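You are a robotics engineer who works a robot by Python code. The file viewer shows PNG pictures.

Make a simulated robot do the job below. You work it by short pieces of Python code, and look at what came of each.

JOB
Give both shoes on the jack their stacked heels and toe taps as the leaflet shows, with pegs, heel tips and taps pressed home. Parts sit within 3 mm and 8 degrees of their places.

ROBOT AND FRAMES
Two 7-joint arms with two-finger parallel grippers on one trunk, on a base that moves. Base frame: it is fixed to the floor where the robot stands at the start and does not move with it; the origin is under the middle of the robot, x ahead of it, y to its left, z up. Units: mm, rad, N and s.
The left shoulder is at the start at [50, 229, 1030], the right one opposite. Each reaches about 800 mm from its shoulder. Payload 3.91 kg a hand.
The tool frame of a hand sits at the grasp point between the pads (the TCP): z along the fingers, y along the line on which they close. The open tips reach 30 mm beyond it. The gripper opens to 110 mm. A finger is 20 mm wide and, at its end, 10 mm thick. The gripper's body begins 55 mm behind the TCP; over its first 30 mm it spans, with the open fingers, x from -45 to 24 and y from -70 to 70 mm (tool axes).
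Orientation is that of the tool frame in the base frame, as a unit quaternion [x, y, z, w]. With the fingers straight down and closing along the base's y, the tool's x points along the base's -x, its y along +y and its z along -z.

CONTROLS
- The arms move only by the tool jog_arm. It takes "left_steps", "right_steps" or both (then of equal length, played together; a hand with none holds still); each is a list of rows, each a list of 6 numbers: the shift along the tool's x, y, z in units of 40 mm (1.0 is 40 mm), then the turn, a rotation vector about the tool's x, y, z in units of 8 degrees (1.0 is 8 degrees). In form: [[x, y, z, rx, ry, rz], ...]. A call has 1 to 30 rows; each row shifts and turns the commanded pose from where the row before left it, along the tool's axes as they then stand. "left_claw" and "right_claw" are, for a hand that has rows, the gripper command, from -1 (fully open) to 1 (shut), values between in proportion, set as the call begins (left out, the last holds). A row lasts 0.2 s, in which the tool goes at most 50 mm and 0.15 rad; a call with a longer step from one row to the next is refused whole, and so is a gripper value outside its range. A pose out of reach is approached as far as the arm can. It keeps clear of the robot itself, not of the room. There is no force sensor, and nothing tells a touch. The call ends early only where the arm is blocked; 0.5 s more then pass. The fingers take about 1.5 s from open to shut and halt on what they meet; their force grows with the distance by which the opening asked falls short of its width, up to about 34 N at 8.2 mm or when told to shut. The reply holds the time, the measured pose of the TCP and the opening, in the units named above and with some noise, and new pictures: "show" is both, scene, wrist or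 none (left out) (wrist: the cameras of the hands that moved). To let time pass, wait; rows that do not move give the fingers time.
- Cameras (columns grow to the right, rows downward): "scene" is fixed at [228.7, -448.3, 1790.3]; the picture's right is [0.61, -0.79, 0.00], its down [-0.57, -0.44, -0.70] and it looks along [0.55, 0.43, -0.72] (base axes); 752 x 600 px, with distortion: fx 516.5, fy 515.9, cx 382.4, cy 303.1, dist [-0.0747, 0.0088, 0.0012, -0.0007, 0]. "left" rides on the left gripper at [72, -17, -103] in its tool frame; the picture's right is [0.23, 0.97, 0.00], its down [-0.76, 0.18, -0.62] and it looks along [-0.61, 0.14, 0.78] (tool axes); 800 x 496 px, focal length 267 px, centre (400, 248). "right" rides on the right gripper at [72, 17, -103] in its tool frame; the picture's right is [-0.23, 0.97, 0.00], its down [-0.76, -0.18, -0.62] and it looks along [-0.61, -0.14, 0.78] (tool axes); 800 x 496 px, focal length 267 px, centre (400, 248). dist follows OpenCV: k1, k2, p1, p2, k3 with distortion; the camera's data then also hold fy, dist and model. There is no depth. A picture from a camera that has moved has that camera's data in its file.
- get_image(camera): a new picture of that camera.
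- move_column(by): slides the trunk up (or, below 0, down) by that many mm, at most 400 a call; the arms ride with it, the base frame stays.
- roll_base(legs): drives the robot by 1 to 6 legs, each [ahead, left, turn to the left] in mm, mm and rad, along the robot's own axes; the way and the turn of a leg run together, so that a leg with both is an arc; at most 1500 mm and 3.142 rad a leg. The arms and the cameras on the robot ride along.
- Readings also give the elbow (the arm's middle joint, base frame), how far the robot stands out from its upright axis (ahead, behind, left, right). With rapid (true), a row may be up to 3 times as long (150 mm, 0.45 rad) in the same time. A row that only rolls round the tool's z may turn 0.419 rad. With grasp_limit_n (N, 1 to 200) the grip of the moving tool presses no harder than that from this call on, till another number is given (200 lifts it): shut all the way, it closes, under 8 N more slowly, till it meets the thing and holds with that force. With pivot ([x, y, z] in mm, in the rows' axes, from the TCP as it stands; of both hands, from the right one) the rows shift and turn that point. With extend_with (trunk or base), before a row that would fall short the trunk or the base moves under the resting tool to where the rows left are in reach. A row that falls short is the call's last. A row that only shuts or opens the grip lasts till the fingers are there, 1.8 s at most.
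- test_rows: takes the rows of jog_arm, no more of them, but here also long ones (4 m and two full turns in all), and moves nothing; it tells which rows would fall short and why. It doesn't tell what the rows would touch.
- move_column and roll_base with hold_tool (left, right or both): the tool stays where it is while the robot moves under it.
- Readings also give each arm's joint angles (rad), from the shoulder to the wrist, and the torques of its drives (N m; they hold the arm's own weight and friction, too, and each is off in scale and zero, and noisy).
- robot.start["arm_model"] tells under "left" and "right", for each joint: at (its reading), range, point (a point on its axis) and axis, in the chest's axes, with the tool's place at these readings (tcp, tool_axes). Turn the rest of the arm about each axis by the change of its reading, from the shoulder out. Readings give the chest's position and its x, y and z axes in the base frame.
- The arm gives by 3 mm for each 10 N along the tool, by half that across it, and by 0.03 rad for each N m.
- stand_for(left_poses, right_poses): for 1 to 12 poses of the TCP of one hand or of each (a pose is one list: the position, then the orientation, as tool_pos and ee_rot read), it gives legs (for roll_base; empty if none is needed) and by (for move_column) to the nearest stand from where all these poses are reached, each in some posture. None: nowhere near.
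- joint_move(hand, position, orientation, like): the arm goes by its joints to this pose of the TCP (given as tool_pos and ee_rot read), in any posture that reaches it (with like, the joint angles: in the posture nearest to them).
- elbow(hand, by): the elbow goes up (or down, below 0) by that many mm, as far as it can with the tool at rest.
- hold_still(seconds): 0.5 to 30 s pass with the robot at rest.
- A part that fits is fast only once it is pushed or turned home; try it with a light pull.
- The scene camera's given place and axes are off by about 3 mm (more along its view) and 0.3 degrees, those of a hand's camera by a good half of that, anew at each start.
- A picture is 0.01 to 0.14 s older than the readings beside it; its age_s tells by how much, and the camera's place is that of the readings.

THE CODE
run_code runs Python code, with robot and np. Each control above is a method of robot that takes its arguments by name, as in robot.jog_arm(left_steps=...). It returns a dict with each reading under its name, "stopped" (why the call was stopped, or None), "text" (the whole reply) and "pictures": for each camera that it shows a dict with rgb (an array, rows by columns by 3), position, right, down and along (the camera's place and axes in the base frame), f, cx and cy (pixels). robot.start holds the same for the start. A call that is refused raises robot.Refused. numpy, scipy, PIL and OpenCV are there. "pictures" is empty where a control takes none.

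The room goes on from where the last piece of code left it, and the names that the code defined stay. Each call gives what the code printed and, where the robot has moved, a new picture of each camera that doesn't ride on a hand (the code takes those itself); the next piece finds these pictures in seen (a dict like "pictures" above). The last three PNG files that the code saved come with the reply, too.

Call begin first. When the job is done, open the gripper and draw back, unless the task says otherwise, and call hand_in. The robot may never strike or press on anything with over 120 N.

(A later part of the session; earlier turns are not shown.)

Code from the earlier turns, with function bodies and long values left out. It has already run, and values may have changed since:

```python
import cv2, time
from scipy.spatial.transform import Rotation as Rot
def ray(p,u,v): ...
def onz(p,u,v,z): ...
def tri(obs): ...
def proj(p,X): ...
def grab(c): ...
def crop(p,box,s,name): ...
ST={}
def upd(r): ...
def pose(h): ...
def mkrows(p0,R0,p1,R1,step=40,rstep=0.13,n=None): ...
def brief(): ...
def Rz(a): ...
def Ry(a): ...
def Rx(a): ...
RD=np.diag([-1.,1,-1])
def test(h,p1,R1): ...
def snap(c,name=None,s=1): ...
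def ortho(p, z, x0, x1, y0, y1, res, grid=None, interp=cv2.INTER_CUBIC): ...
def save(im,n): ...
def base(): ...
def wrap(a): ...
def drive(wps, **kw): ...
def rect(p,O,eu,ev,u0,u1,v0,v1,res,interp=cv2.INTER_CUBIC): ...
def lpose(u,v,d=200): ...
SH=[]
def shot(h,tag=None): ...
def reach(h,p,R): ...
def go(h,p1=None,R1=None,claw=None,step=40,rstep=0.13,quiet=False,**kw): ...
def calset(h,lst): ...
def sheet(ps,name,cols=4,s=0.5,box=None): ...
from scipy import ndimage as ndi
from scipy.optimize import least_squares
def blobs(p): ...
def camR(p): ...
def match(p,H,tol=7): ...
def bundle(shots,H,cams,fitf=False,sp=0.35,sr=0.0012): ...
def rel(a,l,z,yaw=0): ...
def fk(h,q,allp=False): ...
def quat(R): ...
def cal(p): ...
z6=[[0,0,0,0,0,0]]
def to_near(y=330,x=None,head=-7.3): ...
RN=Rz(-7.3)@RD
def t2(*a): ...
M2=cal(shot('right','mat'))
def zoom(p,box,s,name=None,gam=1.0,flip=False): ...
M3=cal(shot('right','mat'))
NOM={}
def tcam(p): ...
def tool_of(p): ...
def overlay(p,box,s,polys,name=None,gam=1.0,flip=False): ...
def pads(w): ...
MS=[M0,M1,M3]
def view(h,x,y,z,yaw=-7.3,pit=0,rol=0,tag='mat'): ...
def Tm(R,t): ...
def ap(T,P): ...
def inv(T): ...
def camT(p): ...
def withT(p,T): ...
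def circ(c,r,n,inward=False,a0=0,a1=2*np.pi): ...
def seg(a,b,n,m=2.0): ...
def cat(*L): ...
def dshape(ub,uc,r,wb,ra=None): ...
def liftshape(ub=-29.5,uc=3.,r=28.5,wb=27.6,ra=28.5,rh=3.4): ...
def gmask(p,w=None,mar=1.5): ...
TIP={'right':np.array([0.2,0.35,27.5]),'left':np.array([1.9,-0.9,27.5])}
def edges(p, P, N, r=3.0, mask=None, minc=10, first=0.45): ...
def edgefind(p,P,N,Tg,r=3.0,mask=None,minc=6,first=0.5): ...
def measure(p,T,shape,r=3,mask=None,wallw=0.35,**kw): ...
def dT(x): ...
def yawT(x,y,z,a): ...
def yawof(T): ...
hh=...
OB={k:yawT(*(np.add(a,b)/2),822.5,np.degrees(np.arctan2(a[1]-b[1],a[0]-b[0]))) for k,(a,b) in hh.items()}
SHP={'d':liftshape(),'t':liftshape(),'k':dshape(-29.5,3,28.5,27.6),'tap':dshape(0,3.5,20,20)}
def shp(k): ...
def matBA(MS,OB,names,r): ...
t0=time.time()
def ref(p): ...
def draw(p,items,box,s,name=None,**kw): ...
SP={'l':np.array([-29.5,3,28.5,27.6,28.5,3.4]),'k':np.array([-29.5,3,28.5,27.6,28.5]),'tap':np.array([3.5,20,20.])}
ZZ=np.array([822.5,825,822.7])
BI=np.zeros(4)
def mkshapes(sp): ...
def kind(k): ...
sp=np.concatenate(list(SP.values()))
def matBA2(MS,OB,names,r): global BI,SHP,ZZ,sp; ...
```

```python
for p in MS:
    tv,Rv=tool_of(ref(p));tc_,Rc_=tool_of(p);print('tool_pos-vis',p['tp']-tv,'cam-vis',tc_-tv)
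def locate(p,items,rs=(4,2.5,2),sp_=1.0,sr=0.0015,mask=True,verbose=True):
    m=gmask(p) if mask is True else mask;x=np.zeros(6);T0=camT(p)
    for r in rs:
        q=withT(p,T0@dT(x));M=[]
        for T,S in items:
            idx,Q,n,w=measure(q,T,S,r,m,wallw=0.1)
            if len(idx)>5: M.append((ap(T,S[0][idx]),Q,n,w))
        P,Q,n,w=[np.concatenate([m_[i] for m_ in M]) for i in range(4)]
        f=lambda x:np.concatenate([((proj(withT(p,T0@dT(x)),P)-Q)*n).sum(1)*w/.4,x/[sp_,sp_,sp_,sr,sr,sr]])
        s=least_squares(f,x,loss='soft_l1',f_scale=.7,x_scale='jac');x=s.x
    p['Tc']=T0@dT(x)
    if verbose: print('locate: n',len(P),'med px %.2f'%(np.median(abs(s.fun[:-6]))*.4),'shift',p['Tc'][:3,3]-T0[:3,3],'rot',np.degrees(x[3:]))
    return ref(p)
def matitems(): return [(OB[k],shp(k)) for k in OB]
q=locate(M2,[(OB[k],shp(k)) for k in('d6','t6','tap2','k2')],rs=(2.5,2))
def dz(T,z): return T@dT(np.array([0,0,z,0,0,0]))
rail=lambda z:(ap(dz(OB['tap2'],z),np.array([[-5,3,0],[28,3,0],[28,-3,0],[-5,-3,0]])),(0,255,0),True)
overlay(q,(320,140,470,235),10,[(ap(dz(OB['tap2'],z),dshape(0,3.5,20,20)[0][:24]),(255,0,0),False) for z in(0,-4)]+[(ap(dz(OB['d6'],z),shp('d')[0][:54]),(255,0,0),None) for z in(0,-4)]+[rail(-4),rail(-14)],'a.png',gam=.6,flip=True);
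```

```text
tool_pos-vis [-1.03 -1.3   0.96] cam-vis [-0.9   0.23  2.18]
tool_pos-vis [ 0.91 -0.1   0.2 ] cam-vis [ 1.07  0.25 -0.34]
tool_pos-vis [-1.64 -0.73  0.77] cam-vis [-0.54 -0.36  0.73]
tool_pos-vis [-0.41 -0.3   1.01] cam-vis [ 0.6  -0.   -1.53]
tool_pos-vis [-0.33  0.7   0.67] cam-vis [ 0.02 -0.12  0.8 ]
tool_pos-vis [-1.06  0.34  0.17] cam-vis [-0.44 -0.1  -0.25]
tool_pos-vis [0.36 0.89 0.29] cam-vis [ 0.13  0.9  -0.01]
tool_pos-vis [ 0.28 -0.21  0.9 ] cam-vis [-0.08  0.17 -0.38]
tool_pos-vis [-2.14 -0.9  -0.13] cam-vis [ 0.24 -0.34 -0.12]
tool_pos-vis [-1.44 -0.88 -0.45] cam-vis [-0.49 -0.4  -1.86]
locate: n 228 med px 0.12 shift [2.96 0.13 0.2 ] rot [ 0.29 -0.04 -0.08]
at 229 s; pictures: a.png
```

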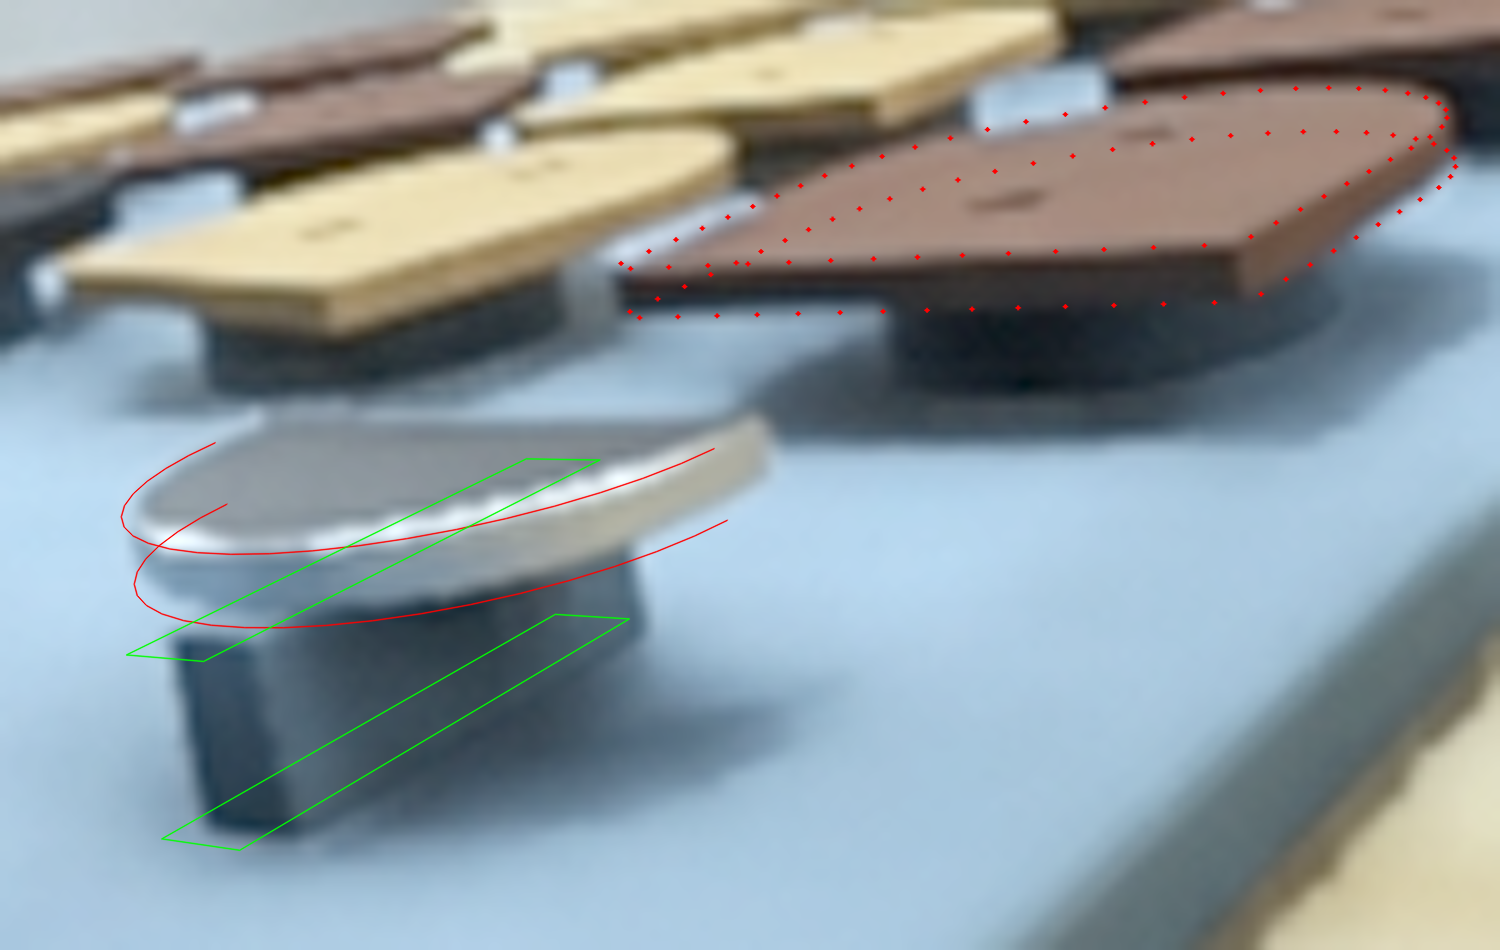

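```python
def toolT(p): t,R=tool_of(p);return Tm(R,t)
def jogT(h,Tnow,Tgoal,claw=None,step=30,**kw):
    rows=mkrows(Tnow[:3,3],Tnow[:3,:3],Tgoal[:3,3],Tgoal[:3,:3],step,0.12);a={h+'_steps':rows}
    if claw is not None:a[h+'_claw']=claw
    r=upd(robot.jog_arm(**a,**kw))
    if r['stopped']: print('STOP',r['stopped'])
    return r
def jogd(h,d,n=1,claw=None,**kw):
    # shift in the tool's axes, mm
    a={h+'_steps':[[d[0]/40/n,d[1]/40/n,d[2]/40/n,0,0,0]]*n}
    if claw is not None:a[h+'_claw']=claw
    r=upd(robot.jog_arm(**a,**kw))
    if r['stopped']: print('STOP',r['stopped'])
    return r
def wid(w): return float(np.clip(1-w/55.,-1,1))
def grip(h,w,**kw):
    upd(robot.jog_arm(**{h+'_steps':z6,h+'_claw':wid(w)},**kw));upd(robot.hold_still(seconds=0.6));return ST[h+'_grip_width']
def vmat(h,verbose=False,skip=()):
    upd(robot.hold_still(seconds=0.5));p=cal(shot(h,'mat'));q=locate(p,[(OB[k],shp(k)) for k in OB if k not in skip],verbose=verbose);return q,toolT(q)
def tilt(T): return np.degrees([T[0,2],T[1,2]])
def show(T,s=''): print(s,'pos',T[:3,3],'yaw %.2f'%yawof(T@Tm(RD,[0,0,0])),'tilt',tilt(T))
grip('right',0)
G=Tm(RN@np.eye(3),[*OB['d6'][:2,3],823.6+45])
go('right',G[:3,3]+[0,0,20],RN)
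for i in range(2):
    q,T=vmat('right',True);show(T);jogT('right',T,G)
q,T=vmat('right',True);show(T)
jogd('right',[0,0,12],2)
for i in range(9):
    q,T=vmat('right',skip=['d6']);print(i,'height over lift %.2f'%(T[2,3]-823.6),T[:2,3],tilt(T),'read z',ST['right_tool_pos'][2],ST['right_joint torques'][:4])
    if i>3 and zprev-T[2,3]<0.3 and zpp-zprev<0.5: break
    zpp=zprev if i>0 else 0;zprev=T[2,3]
    if i<8: jogd('right',[0,0,1])
zoom(q,(300,100,520,260),5,'a.png',.7)
jogd('right',[0,0,-25],2);
```

```text
right at [833.5 232.9 888.7] err [-0.92  1.01  0.1 ] rot err deg 0.60 w 0.0
locate: n 454 med px 0.06 shift [-0.01 -0.13 -0.4 ] rot [-0.17 -0.01 -0.03]
 pos [834.39 233.64 889.69] yaw -7.04 tilt [-0.21  0.11]
locate: n 366 med px 0.06 shift [-0.7   0.58 -0.47] rot [-0.08 -0.06 -0.  ]
 pos [834.38 231.52 868.28] yaw -7.12 tilt [ 0.01 -0.3 ]
locate: n 373 med px 0.05 shift [ 0.98 -0.08  0.42] rot [-0.19 -0.11  0.01]
 pos [834.05 232.12 868.66] yaw -7.44 tilt [0.09 0.16]
0 height over lift 33.03 [834.13 231.81] [0.04 0.17] read z 857.0 [11.43, 0.36, 6.19, 0.91]
1 height over lift 32.14 [834.11 231.77] [0.05 0.17] read z 856.7 [11.02, 0.03, 6.0, 0.95]
2 height over lift 31.04 [834.11 231.82] [0.03 0.2 ] read z 853.5 [10.91, 0.19, 6.09, 1.2]
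3 height over lift 29.97 [834.16 231.79] [0.   0.24] read z 853.3 [11.03, 0.0, 6.04, 1.12]
4 height over lift 29.94 [834.16 231.81] [0.   0.23] read z 853.3 [10.37, -0.19, 5.38, 1.03]
5 height over lift 29.92 [834.18 231.84] [0.02 0.19] read z 853.3 [9.82, -0.18, 4.84, 0.84]
at 244 s; pictures: scene, a.png
```

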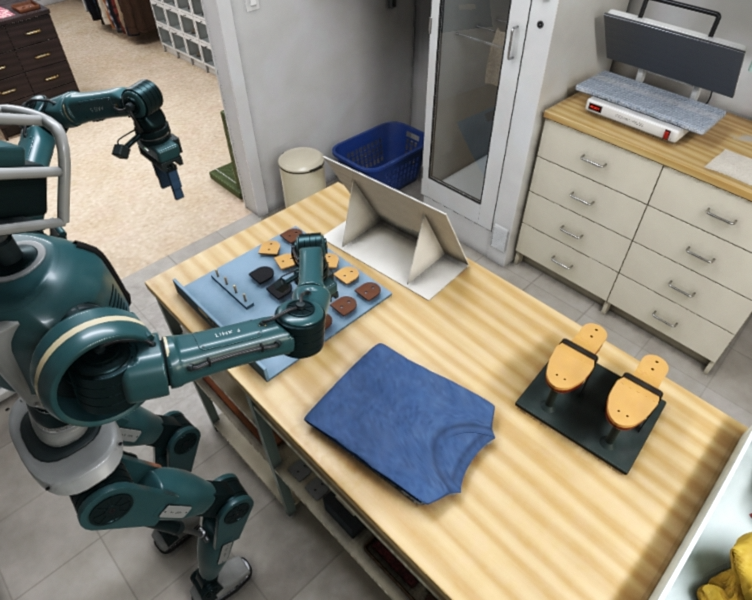

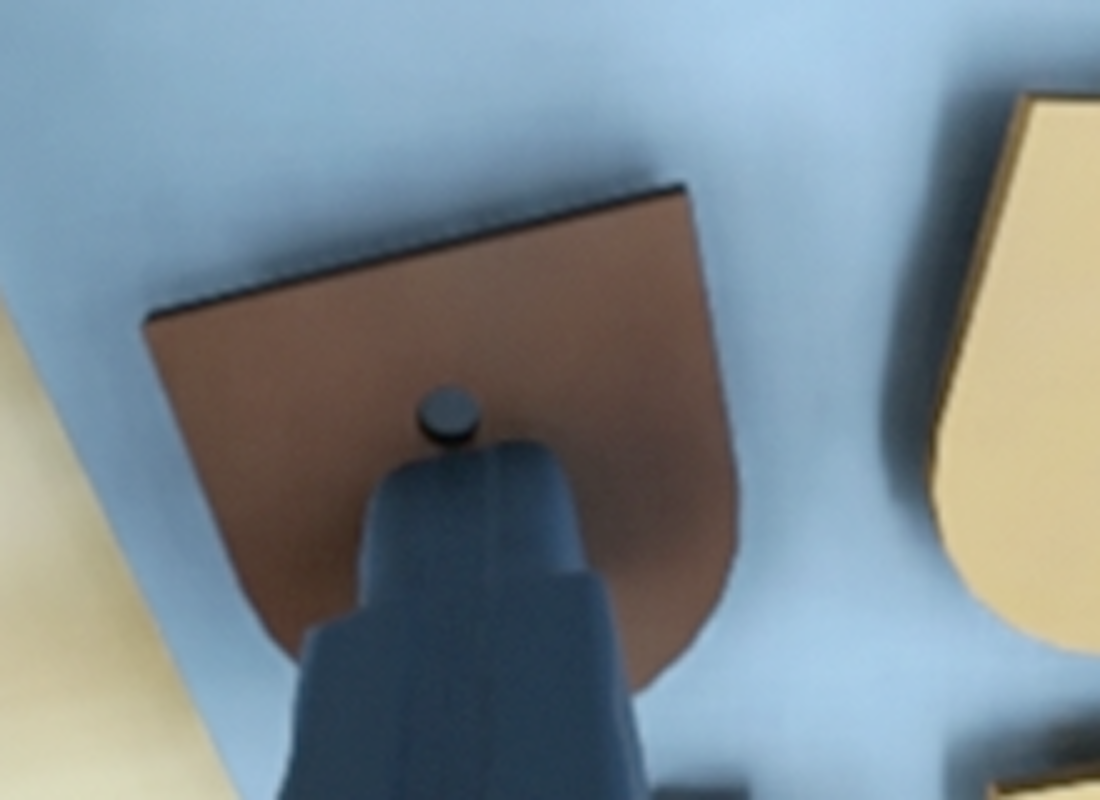

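```python
go('right',[780,230,960]);go('right',[720,60,980],Rz(-97.5)@RD)
grip('left',0)
G=Tm(RN,[*OB['t6'][:2,3],823.6+45])
go('left',[800,400,1000],RN)
go('left',G[:3,3]+[0,0,20],RN)
for i in range(2):
    q,T=vmat('left',True);show(T);jogT('left',T,G)
q,T=vmat('left',True);show(T)
jogd('left',[0,0,12],2);zs=[]
for i in range(9):
    q,T=vmat('left',skip=['t6']);zs.append(T[2,3]);print(i,'height over lift %.2f'%(T[2,3]-823.6),T[:2,3],tilt(T),'read z',ST['left_tool_pos'][2],ST['left_joint torques'][:4])
    if i>1 and zs[-2]-zs[-1]<0.3: break
    if i<8: jogd('left',[0,0,1])
jogd('left',[0,0,-25],2);brief()
```

```text
right at [778.9 230.6 960. ] err [-1.1  0.6  0. ] rot err deg 0.16 w 0.0
right at [721.6  59.  980.7] err [ 1.6 -1.   0.7] rot err deg 0.26 w 0.0
left at [ 799.7  401.1 1001.3] err [-0.3  1.1  1.3] rot err deg 0.19 w 0.2
left at [850.1 308.1 888. ] err [ 0.13 -0.73 -0.6 ] rot err deg 0.19 w 0.2
locate: n 485 med px 0.06 shift [4.16 2.16 0.1 ] rot [0.19 0.04 0.05]
 pos [852.74 309.88 888.89] yaw -7.31 tilt [-0.15 -0.08]
locate: n 413 med px 0.06 shift [3.2  1.31 1.02] rot [ 0.13 -0.05 -0.06]
 pos [850.45 308.17 868.06] yaw -7.28 tilt [-0.11 -0.09]
locate: n 415 med px 0.06 shift [3.29 1.9  0.27] rot [ 0.04 -0.05 -0.12]
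 pos [849.67 308.79 869.18] yaw -7.27 tilt [0.3  0.21]
0 height over lift 33.17 [849.32 308.99] [0.39 0.18] read z 856.2 [16.38, -0.47, 4.75, -0.56]
1 height over lift 33.71 [847.9  308.86] [ 0.55 -0.09] read z 854.3 [16.64, -0.55, 4.81, -0.48]
2 height over lift 31.09 [849.39 309.54] [0.48 0.17] read z 854.4 [16.69, -0.51, 4.94, -0.5]
3 height over lift 30.94 [849.94 309.53] [0.4  0.15] read z 854.3 [15.38, -0.31, 4.54, -0.23]
t 259.7 base [307.8, 388.9, -0.132] chest [310.6, 390.8, 1178.2] out [589.0, 295.0, 295.0, 544.0] stop None
  left [845.6, 307.7, 876.8] [0.065, 0.998, 0.003, 0.004] w 0.2 q [1.477, 0.014, -1.826, 0.972, -1.513, 1.306, -2.175] el [697.4, 555.2, 1144.4]
  right [720.4, 60.4, 981.1] [0.752, 0.659, -0.001, 0.001] w 0.0 q [1.511, 1.009, -1.52, 1.836, -1.6, 1.583, -0.747] el [477.1, -116.4, 1167.7]
at 260 s; pictures: scene
```

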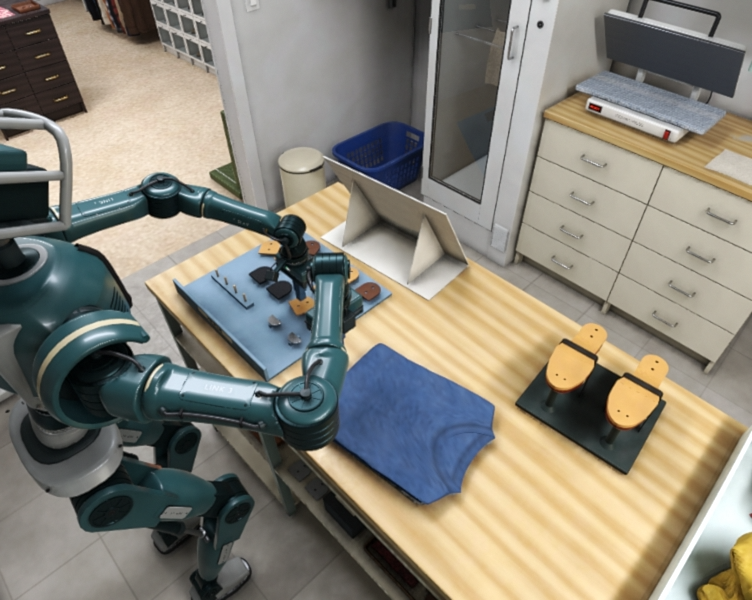

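```python
def locate(p,items,rs=(6,5,4,3,2,2),sp_=2.5,sr=0.003,mask=True,verbose=True,T1=None):
    m=gmask(p) if mask is True else mask;T0=camT(p);x=np.zeros(6)
    if T1 is not None:
        D=inv(T0)@T1;x=np.r_[D[:3,3],Rot.from_matrix(D[:3,:3]).as_rotvec()]
    for r in rs:
        q=withT(p,T0@dT(x));M=[]
        for T,S in items:
            idx,Q,n,w=measure(q,T,S,r,m,wallw=0.1)
            if len(idx)>3: M.append((ap(T,S[0][idx]),Q,n,w))
        P,Q,n,w=[np.concatenate([m_[i] for m_ in M]) for i in range(4)]
        f=lambda x:np.concatenate([((proj(withT(p,T0@dT(x)),P)-Q)*n).sum(1)*w/.4,x/[sp_,sp_,sp_,sr,sr,sr]])
        s=least_squares(f,x,loss='soft_l1' if r>3 else 'cauchy',f_scale=.7,x_scale='jac');x=s.x
    p['Tc']=T0@dT(x);p['q']=(len(P),np.median(abs(s.fun[:-6])[w>.5])*.4)
    if verbose: print('locate: n %d med px %.2f'%p['q'],'shift',p['Tc'][:3,3]-T0[:3,3],'rot',np.degrees(x[3:]))
    return ref(p)
for p in SH[-7:]:
    q=locate(cal(p),[(OB[k],shp(k)) for k in OB if k!='t6']);T=toolT(q);print('   %.2f'%(T[2,3]-823.6),T[:2,3],tilt(T))
draw(q,matitems(),(150,0,750,330),2.5,'a.png');
```

```text
locate: n 435 med px 0.13 shift [4.15 2.28 0.14] rot [0.18 0.01 0.04]
   65.35 [852.77 309.94] [-0.13 -0.11]
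locate: n 364 med px 0.12 shift [3.18 1.38 1.03] rot [ 0.12 -0.07 -0.06]
   44.50 [850.46 308.19] [-0.09 -0.1 ]
locate: n 367 med px 0.11 shift [3.25 1.97 0.28] rot [ 0.02 -0.07 -0.12]
   45.63 [849.68 308.82] [0.32 0.19]
locate: n 310 med px 0.08 shift [3.41 0.8  1.18] rot [-0.01  0.04 -0.09]
   33.17 [849.5  308.94] [0.36 0.19]
locate: n 309 med px 0.08 shift [4.82 2.64 0.16] rot [ 0.09 -0.05 -0.07]
   32.07 [850.15 309.56] [0.38 0.18]
locate: n 308 med px 0.07 shift [3.84 2.31 1.24] rot [ 0.07 -0.09 -0.02]
   31.07 [850.08 309.52] [0.39 0.17]
locate: n 308 med px 0.08 shift [3.95 2.23 1.28] rot [ 0.09 -0.08 -0.01]
   30.96 [850.14 309.51] [0.36 0.15]
at 260 s; pictures: a.png
```

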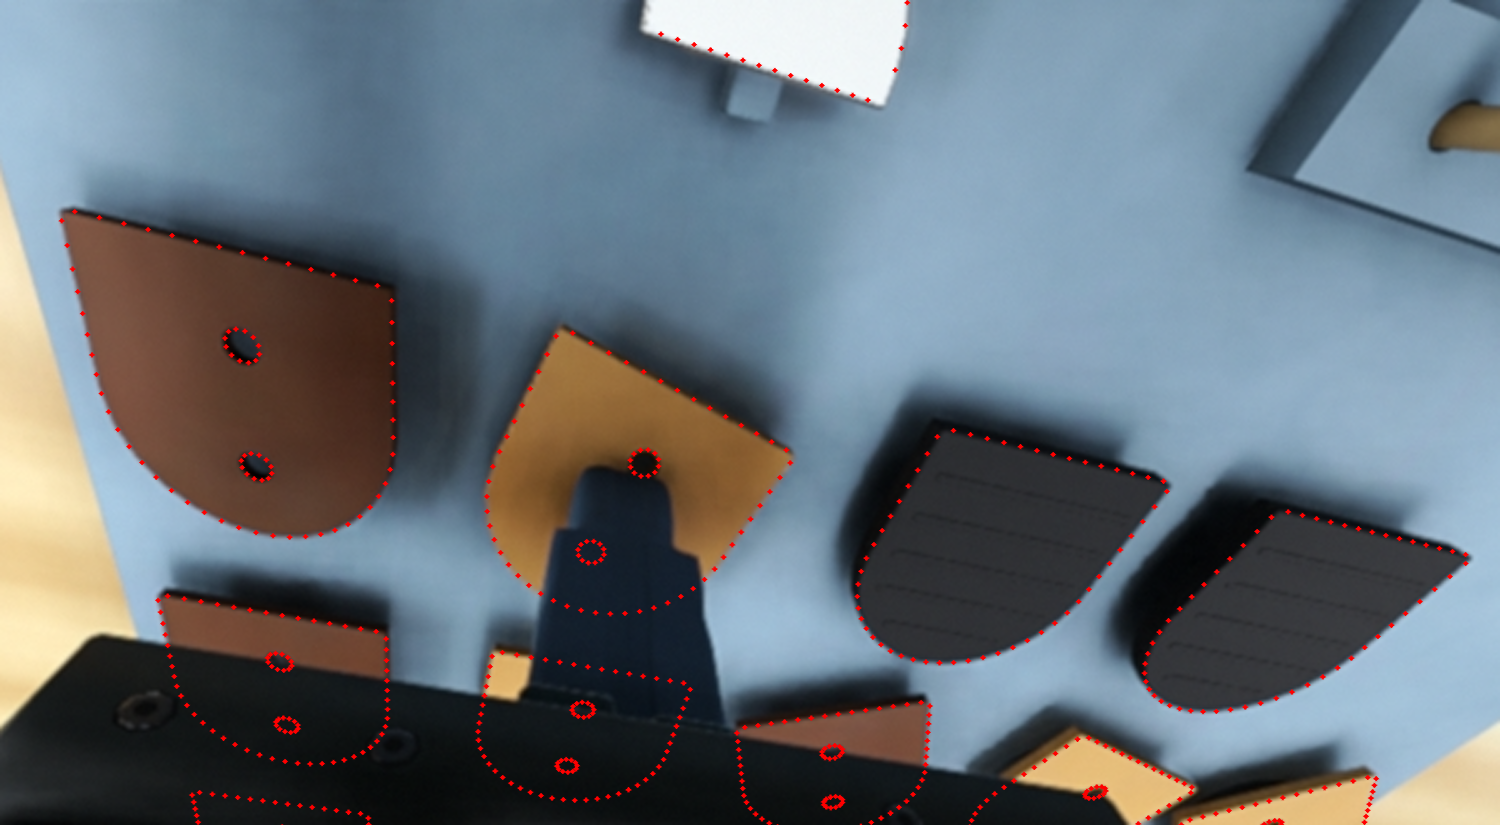

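```python
NOM['left']=(NOM['left'][0]-[1.9,-0.9,1.0],NOM['left'][1]);NOM['right']=(NOM['right'][0]-[0.2,0.35,-0.05],NOM['right'][1])
TIP={'left':np.zeros(3),'right':np.zeros(3)}
def servo(h,G,vis,tol=0.15,rtol=0.2,n=5,verbose=True):
    for i in range(n):
        q,T=vis(h);e=G[:3,3]-T[:3,3];re=np.degrees(Rot.from_matrix(T[:3,:3].T@G[:3,:3]).magnitude())
        if (np.linalg.norm(e[:2])<tol and abs(e[2])<2*tol and re<rtol) or i==n-1: break
        jogT(h,T,G)
    if verbose: print('servo',h,'iters',i,'err',e,'rot %.2f'%re,'fit n %d px %.2f'%q['q'])
    return q,T
go('right',[700,20,1050],quiet=True)
go('left',[780,330,920],Rz(82.5)@RD,claw=wid(38))
c=ap(OB['tap1'],[11.5,0,0]);Gt=Tm(Rz(82.53)@RD,[c[0],c[1],821.9+30.3])
def up(G,z): G=G.copy();G[2,3]+=z;return G
go('left',up(Gt,30)[:3,3],Gt[:3,:3])
q,T=servo('left',up(Gt,10),vmat)
q,T=servo('left',Gt,vmat)
draw(q,matitems(),(280,90,520,260),6,'a.png',gam=.7);brief()
```

```text
left at [782.4 329.5 922.4] err [ 2.4 -0.5  2.4] rot err deg 0.38 w 38.0
left at [757.5 326.3 881.6] err [-1.65  0.51 -0.6 ] rot err deg 0.31 w 38.0
servo left iters 4 err [-0.99 -0.06  0.45] rot 0.15 fit n 361 px 0.15
servo left iters 4 err [ 0.04 -0.17 -0.  ] rot 0.22 fit n 323 px 0.17
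t 274.1 base [307.8, 388.9, -0.132] chest [310.5, 389.2, 1181.2] out [507.0, 295.0, 325.0, 564.0] stop None
  left [756.9, 327.1, 851.6] [-0.659, 0.753, -0.001, -0.002] w 38.0 q [1.515, 0.155, -1.95, 1.445, -1.576, 1.176, -0.272] el [699.3, 600.3, 1158.1]
  right [700.8, 19.2, 1048.9] [0.752, 0.66, 0.0, 0.001] w 0.0 q [1.614, 1.121, -1.44, 1.848, -1.506, 1.73, -0.84] el [445.5, -130.6, 1189.6]
at 274 s; pictures: scene, a.png
```

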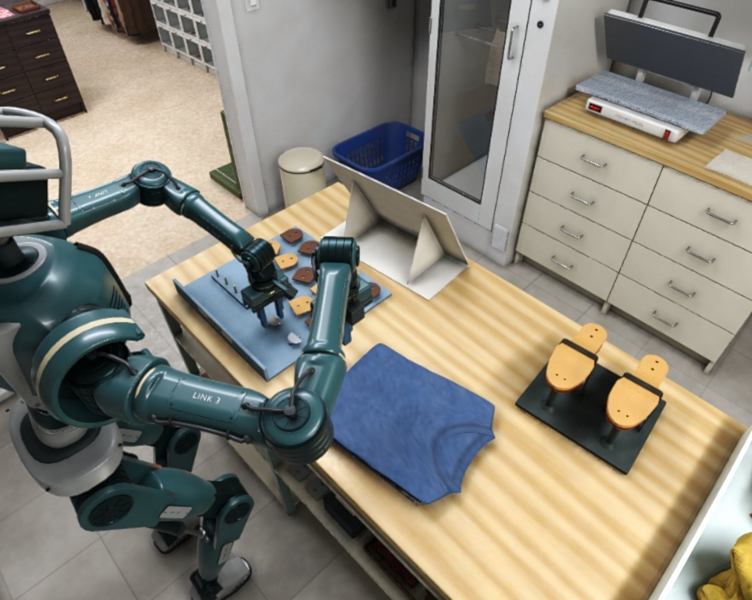

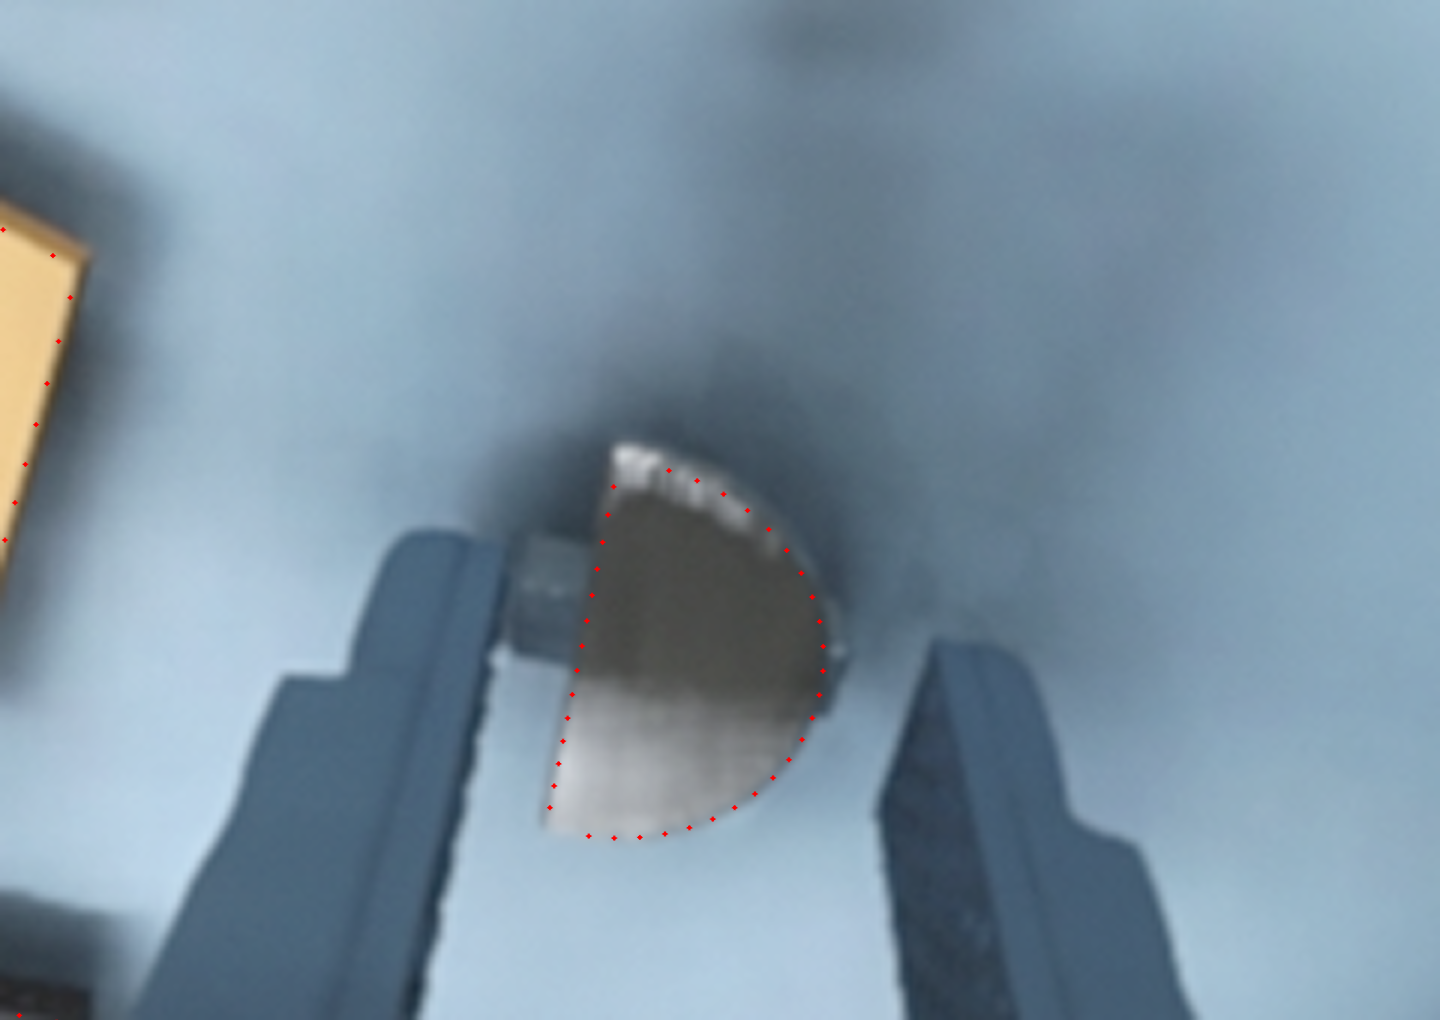

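```python
print(grip('left',28));print(grip('left',0,grasp_limit_n=12))
q,T=vmat('left',True,skip=['tap1']);show(T)
a=draw(q,matitems(),(320,130,480,250),6,gam=.7)
save(a,'a.png')
```

```text
28.1
23.1
locate: n 286 med px 0.14 shift [ 1.99  1.98 -0.22] rot [-0.04 -0.08 -0.19]
 pos [759.13 325.89 852.5 ] yaw 82.43 tilt [-0.03 -0.15]
at 277 s; pictures: scene, a.png
```

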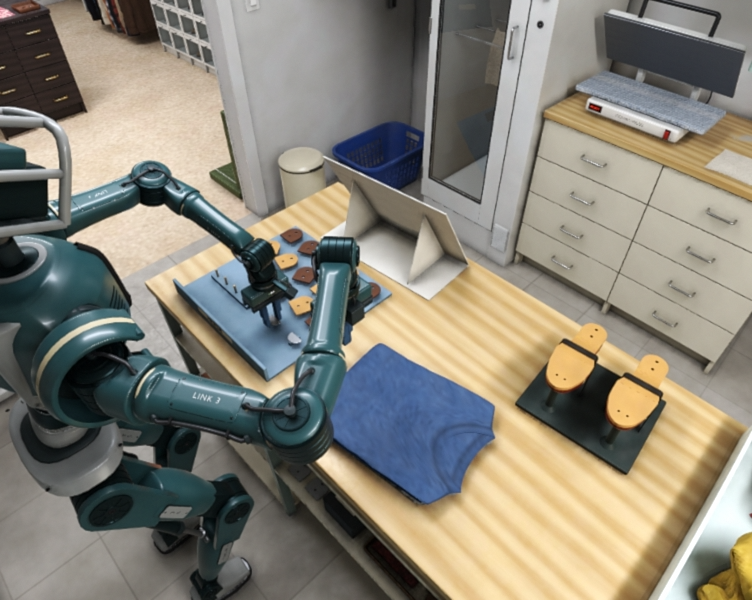

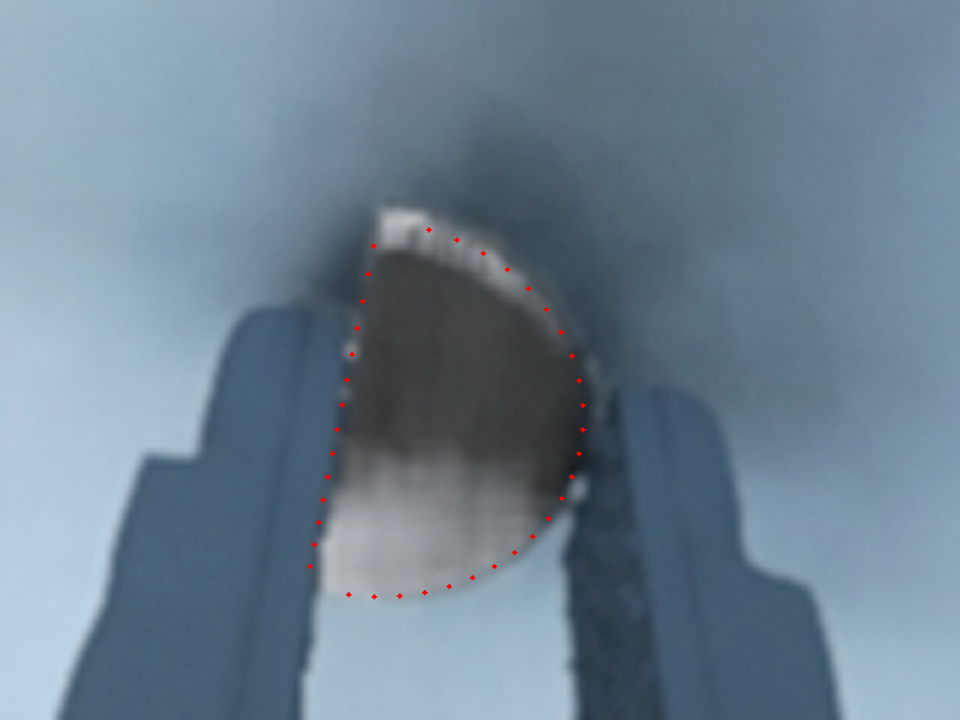

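```python
HELD={}
HELD['left']=inv(T)@OB['tap1']
print(grip('left',0,grasp_limit_n=25))
q1,T=vmat('left',True,skip=['tap1'])
jogd('left',[0,0,-15],3);q2,T=vmat('left',True,skip=['tap1']);print(ST['left_grip_width'])
jogd('left',[0,0,-45],3);q3,T=vmat('left',True,skip=['tap1']);print(ST['left_grip_width'],HELD['left'])
save(np.hstack([draw(tcam(x),[(HELD['left'],shp('tap'))],(350,140,450,245),5,gam=.7) for x in(q1,q2,q3)]),'a.png')
```

```text
23.0
locate: n 286 med px 0.14 shift [ 2.01  1.95 -0.23] rot [-0.05 -0.07 -0.19]
locate: n 337 med px 0.15 shift [0.93 0.13 0.  ] rot [-0.06 -0.07 -0.01]
23.0
locate: n 477 med px 0.14 shift [ 0.54  1.4  -0.03] rot [-0.22 -0.07 -0.02]
23.0 [[  0.     1.     0.     0.01]
 [  1.    -0.     0.   -11.54]
 [  0.     0.    -1.    27.23]
 [  0.     0.     0.     1.  ]]
at 282 s; pictures: scene, a.png
```

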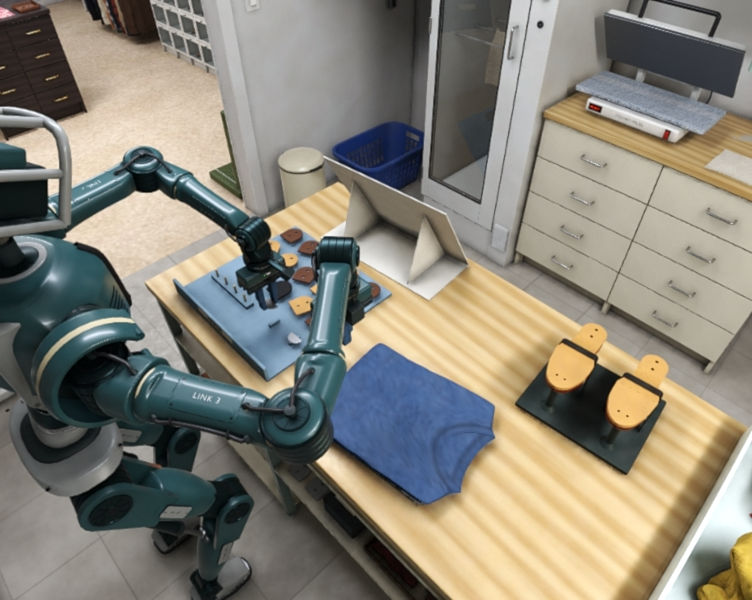

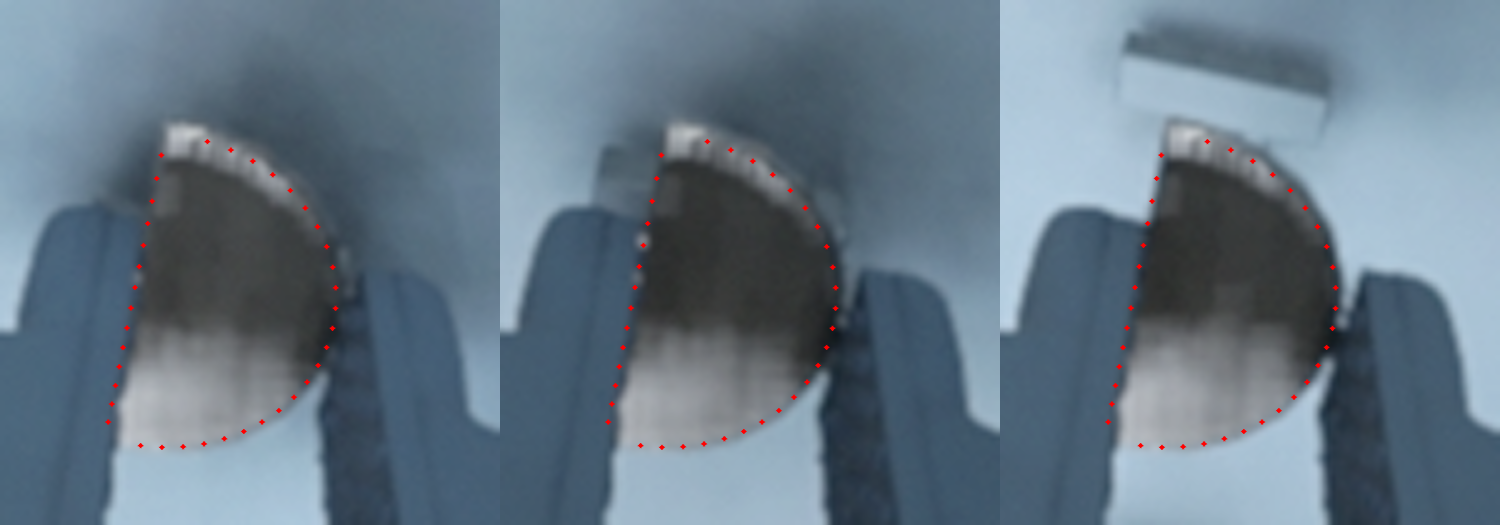

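```python
tap1_T=OB.pop('tap1')
Rl_=Rx(-60)@Rz(90)@RD;pl=np.array([740,420,1080.])
Rr_=Rx(70)@Rz(0)@RD;tgt=pl+Rl_@[0,0,31]
camp=tgt-150*(Rr_@Ry(-8)@[0,0,1.]);pr=camp-Rr_@tcam(M3)['position'];print(pr,camp,tgt)
print(test('left',pl,Rl_)['text'],test('right',pr-[0,100,0],Rr_)['text'])
```

```text
[ 789.69  341.28 1063.66] [ 719.12  253.57 1115.3 ] [ 740.    393.15 1064.5 ]
every row is in reach every row is in reach
at 282 s; pictures: scene
```

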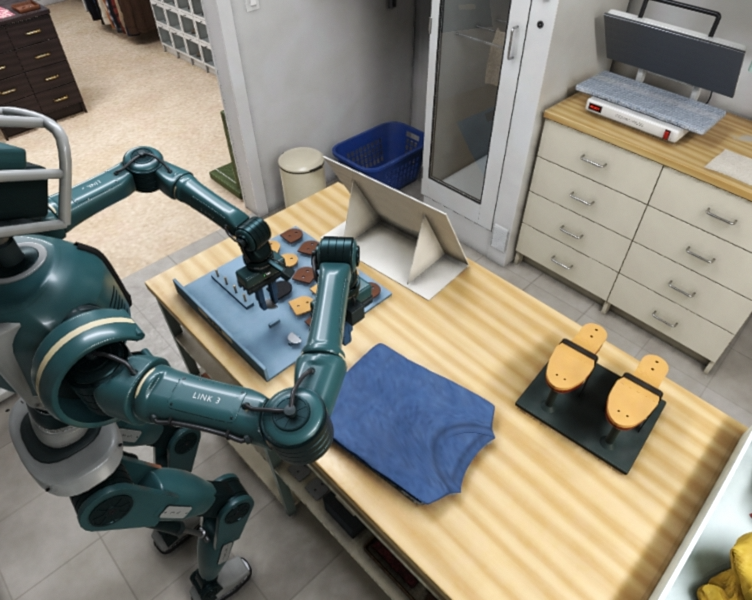

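```python
go('left',[750,380,1000]);go('left',pl,Rl_)
pr=pr+[14,0,0]
go('right',pr-[0,100,0],Rr_);go('right',pr,Rr_)
upd(robot.hold_still(seconds=0.5));U1=cal(shot('right','under'));Lx=cal(shot('left'))
Tt=toolT(Lx)@HELD['left'];uv=proj(U1,Tt[:3,3])[0].astype(int);print(uv)
box=(uv[0]-70,max(uv[1]-60,0),uv[0]+70,uv[1]+60)
draw(U1,[(Tt,shp('tap'))],box,8,'a.png',gam=.6);
```

```text
left at [ 749.8  379.4 1000.4] err [-0.2 -0.6  0.4] rot err deg 0.00 w 23.0
left at [ 740.1  419.6 1079.9] err [ 0.1 -0.4 -0.1] rot err deg 0.49 w 23.0
right at [ 803.9  241.7 1065.5] err [0.21 0.42 1.84] rot err deg 0.33 w 0.0
right at [ 804.5  341.9 1063.3] err [ 0.81  0.62 -0.36] rot err deg 0.26 w 0.0
[418  79]
at 291 s; pictures: scene, a.png
```

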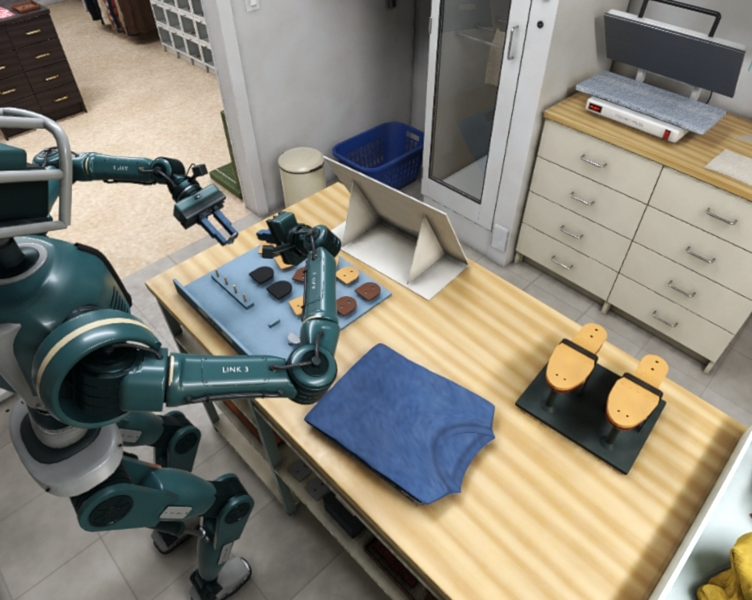

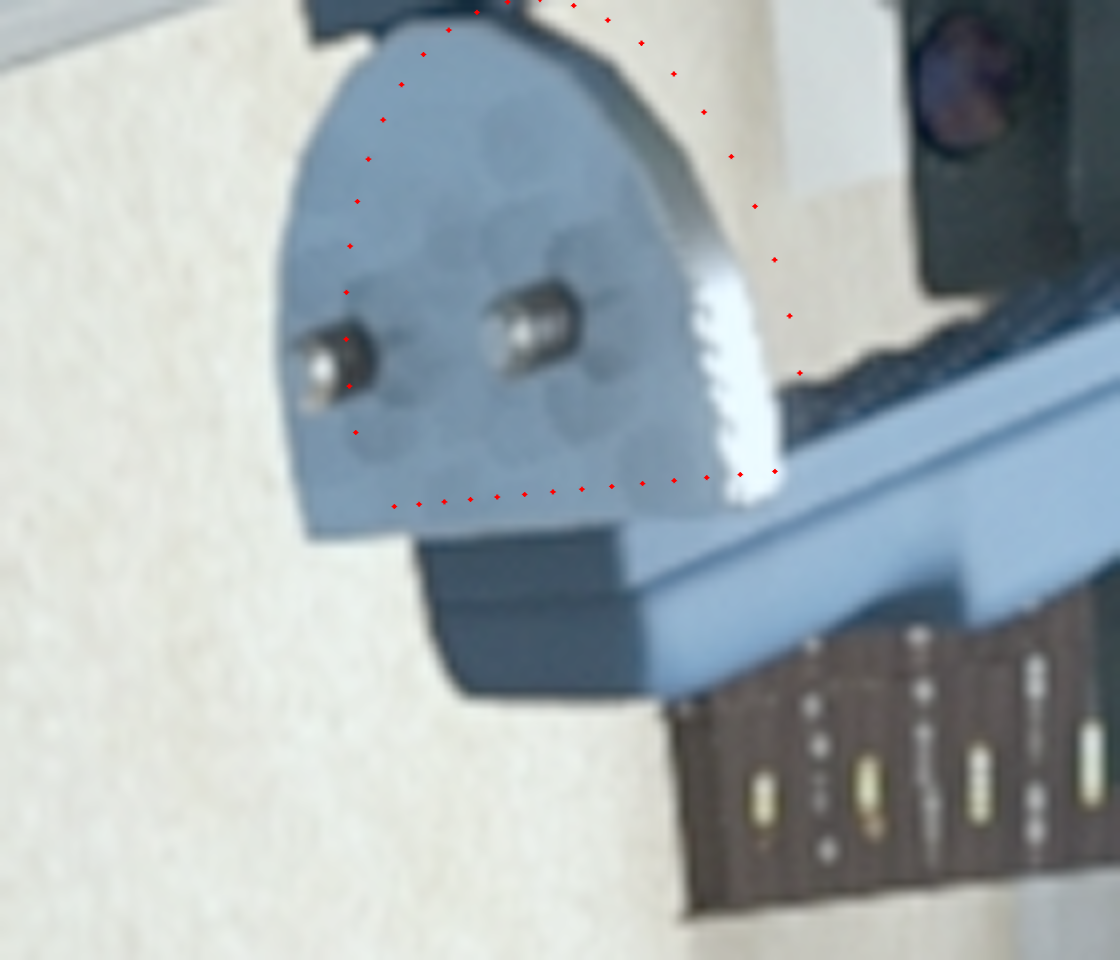

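```python
def fitobj(p,T,S,free=(0,1,2,3,4,5),rs=(5,4,3,2,2),mask=None,wallw=0.1,pri=(3,3,3,.05,.05,.05),verbose=True,**kw):
    x=np.zeros(6);free=list(free);pri=np.array(pri,float)
    for r in rs:
        idx,Q,n,w=measure(p,T@dT(x),S,r,mask,wallw=wallw,**kw);P=S[0][idx]
        def f(y):
            z=np.zeros(6);z[free]=y;return np.concatenate([((proj(p,ap(T@dT(z),P))-Q)*n).sum(1)*w/.4,y/pri[free]])
        s=least_squares(f,x[free],loss='soft_l1' if r>3 else 'cauchy',f_scale=.7,x_scale='jac');x[free]=s.x
    if verbose: print('fitobj n',len(P),'med px %.2f'%(np.median(abs(s.fun[:len(P)])[w>.5])*.4),'d',x[:3],np.degrees(x[3:]))
    return T@dT(x)
TB=dshape(0,3.04,20,20,20)
# underside frame: z out of the bottom face
Tb=Tt@dT(np.array([0,0,-3.5,0,0,0]))@Tm(Rx(180),[0,0,0])
o,d=ray(U1,box[0]+520/8-.44,box[1]+526/8-.44);Tb[:3,3]=o+d*np.linalg.norm(Tb[:3,3]-o)
Tb=fitobj(U1,Tb,TB,pri=(3,3,3,.01,.01,.01))
pins=lambda u,z,r:[(ap(Tb,circ([u,s*9,z],r,24)[0]),(0,255,0),True) for s in(1,-1)]
a=overlay(U1,box,8,[(ap(Tb,TB[0]),(255,0,0),None)]+pins(8,0,2)+pins(8,4,1.3),gam=.6)
b=rect(U1,Tb[:3,3],Tb[:3,1],-Tb[:3,0],-24,24,-26,4,0.05);b=(255*(b/255.)**.6).astype(np.uint8)
for u in range(0,26,2): cv2.line(b,(0,int((26-u)/.05)),(959,int((26-u)/.05)),(255,0,0),1);cv2.putText(b,str(u),(2,int((26-u)/.05)-2),0,.5,(255,255,0))
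for v in(-9,0,9): cv2.line(b,(int((24+v)/.05),0),(int((24+v)/.05),599),(255,0,0),1)
save(a[:620,200:850],'a.png');save(b,'b.png')
```

```text
fitobj n 38 med px 0.10 d [ 0.29 -0.87  2.38] [-1.51 -0.05  0.04]
at 291 s; pictures: a.png, b.png
```

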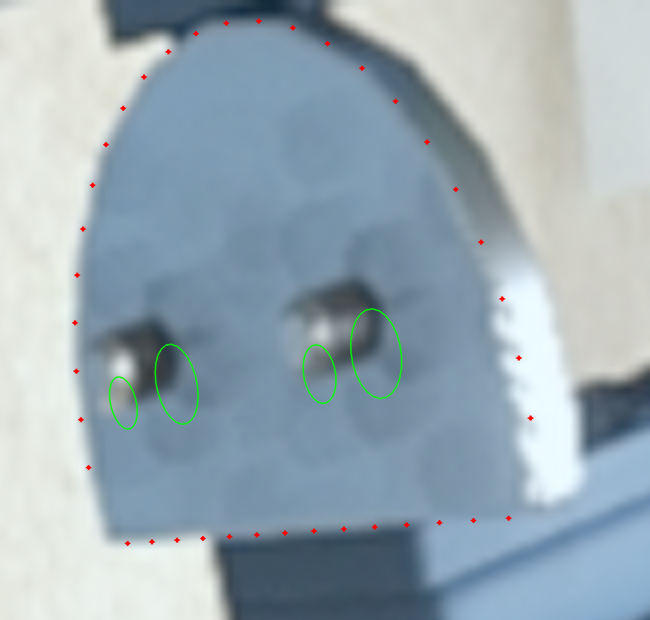

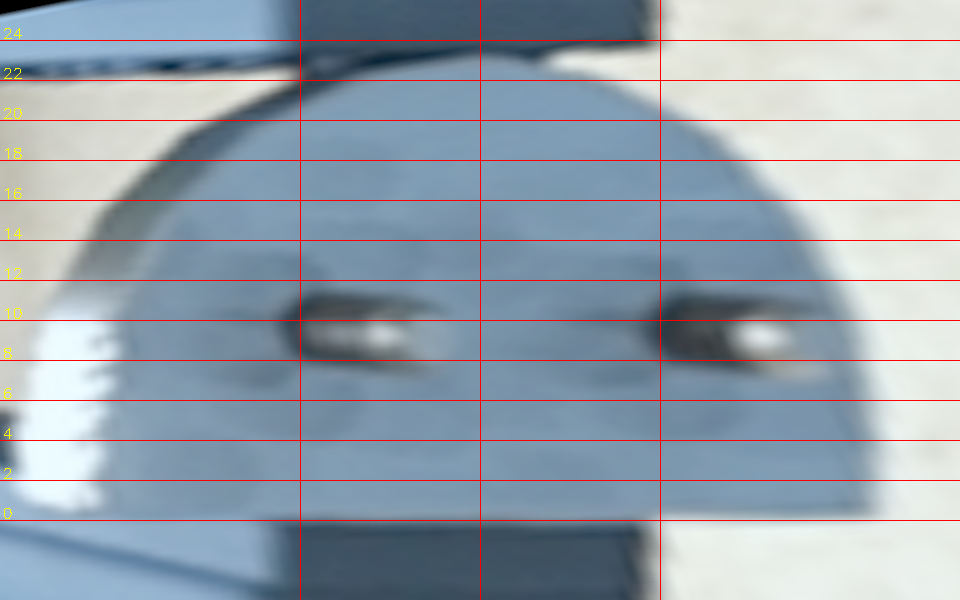

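```python
go('right',pr-[0,100,0],Rr_,quiet=True)
Rl_=Rx(-90)@Rz(90)@RD;pl=np.array([740,420,1080.]);Rr_=Rx(90)@RD;tgt=pl+Rl_@[0,0,31]
camp=tgt-160*np.array([0,1,0.])+[-6,0,0];pr=camp-Rr_@tcam(M3)['position'];print(pr)
if reach('left',pl,Rl_) and reach('right',pr-[0,60,0],Rr_):
    go('left',pl,Rl_);go('right',pr-[0,60,0],Rr_);go('right',pr,Rr_)
    upd(robot.hold_still(seconds=0.5));U2=cal(shot('right','under'));Lx=cal(shot('left'))
    Tb=toolT(Lx)@HELD['left']@dT(np.array([0,0,-3.5,0,0,0]))@Tm(Rx(180),[0,0,0])
    Tb=fitobj(U2,Tb,TB,rs=(9,7,5,3,2,2),pri=(3,3,3,.01,.01,.01),wallw=1)
    b=rect(U2,Tb[:3,3],Tb[:3,1],-Tb[:3,0],-24,24,-26,4,0.05);b=(255*(b/255.)**.6).astype(np.uint8)
    for u in range(0,26,2): cv2.line(b,(0,int((26-u)/.05)),(959,int((26-u)/.05)),(255,0,0),1);cv2.putText(b,str(u),(2,int((26-u)/.05)-2),0,.5,(255,255,0))
    for v in(-20,-9,0,9,20): cv2.line(b,(int((24+v)/.05),0),(int((24+v)/.05),599),(255,0,0),1)
    save(b,'b.png');print('camera in tap frame',ap(inv(Tb),U2['position']))
```

```text
[ 804.57  329.09 1061.47]
left at [ 741.3  421.1 1079.5] err [ 1.3  1.1 -0.5] rot err deg 0.40 w 23.0
right at [ 804.9  269.3 1061.9] err [0.33 0.21 0.43] rot err deg 0.30 w 0.0
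right at [ 804.   328.1 1061.6] err [-0.57 -0.99  0.13] rot err deg 0.28 w 0.0
fitobj n 38 med px 0.15 d [-1.14  1.43 -1.94] [-0.01 -0.    0.18]
camera in tap frame [ 18.35  -0.5  161.62]
at 295 s; pictures: scene, b.png
```

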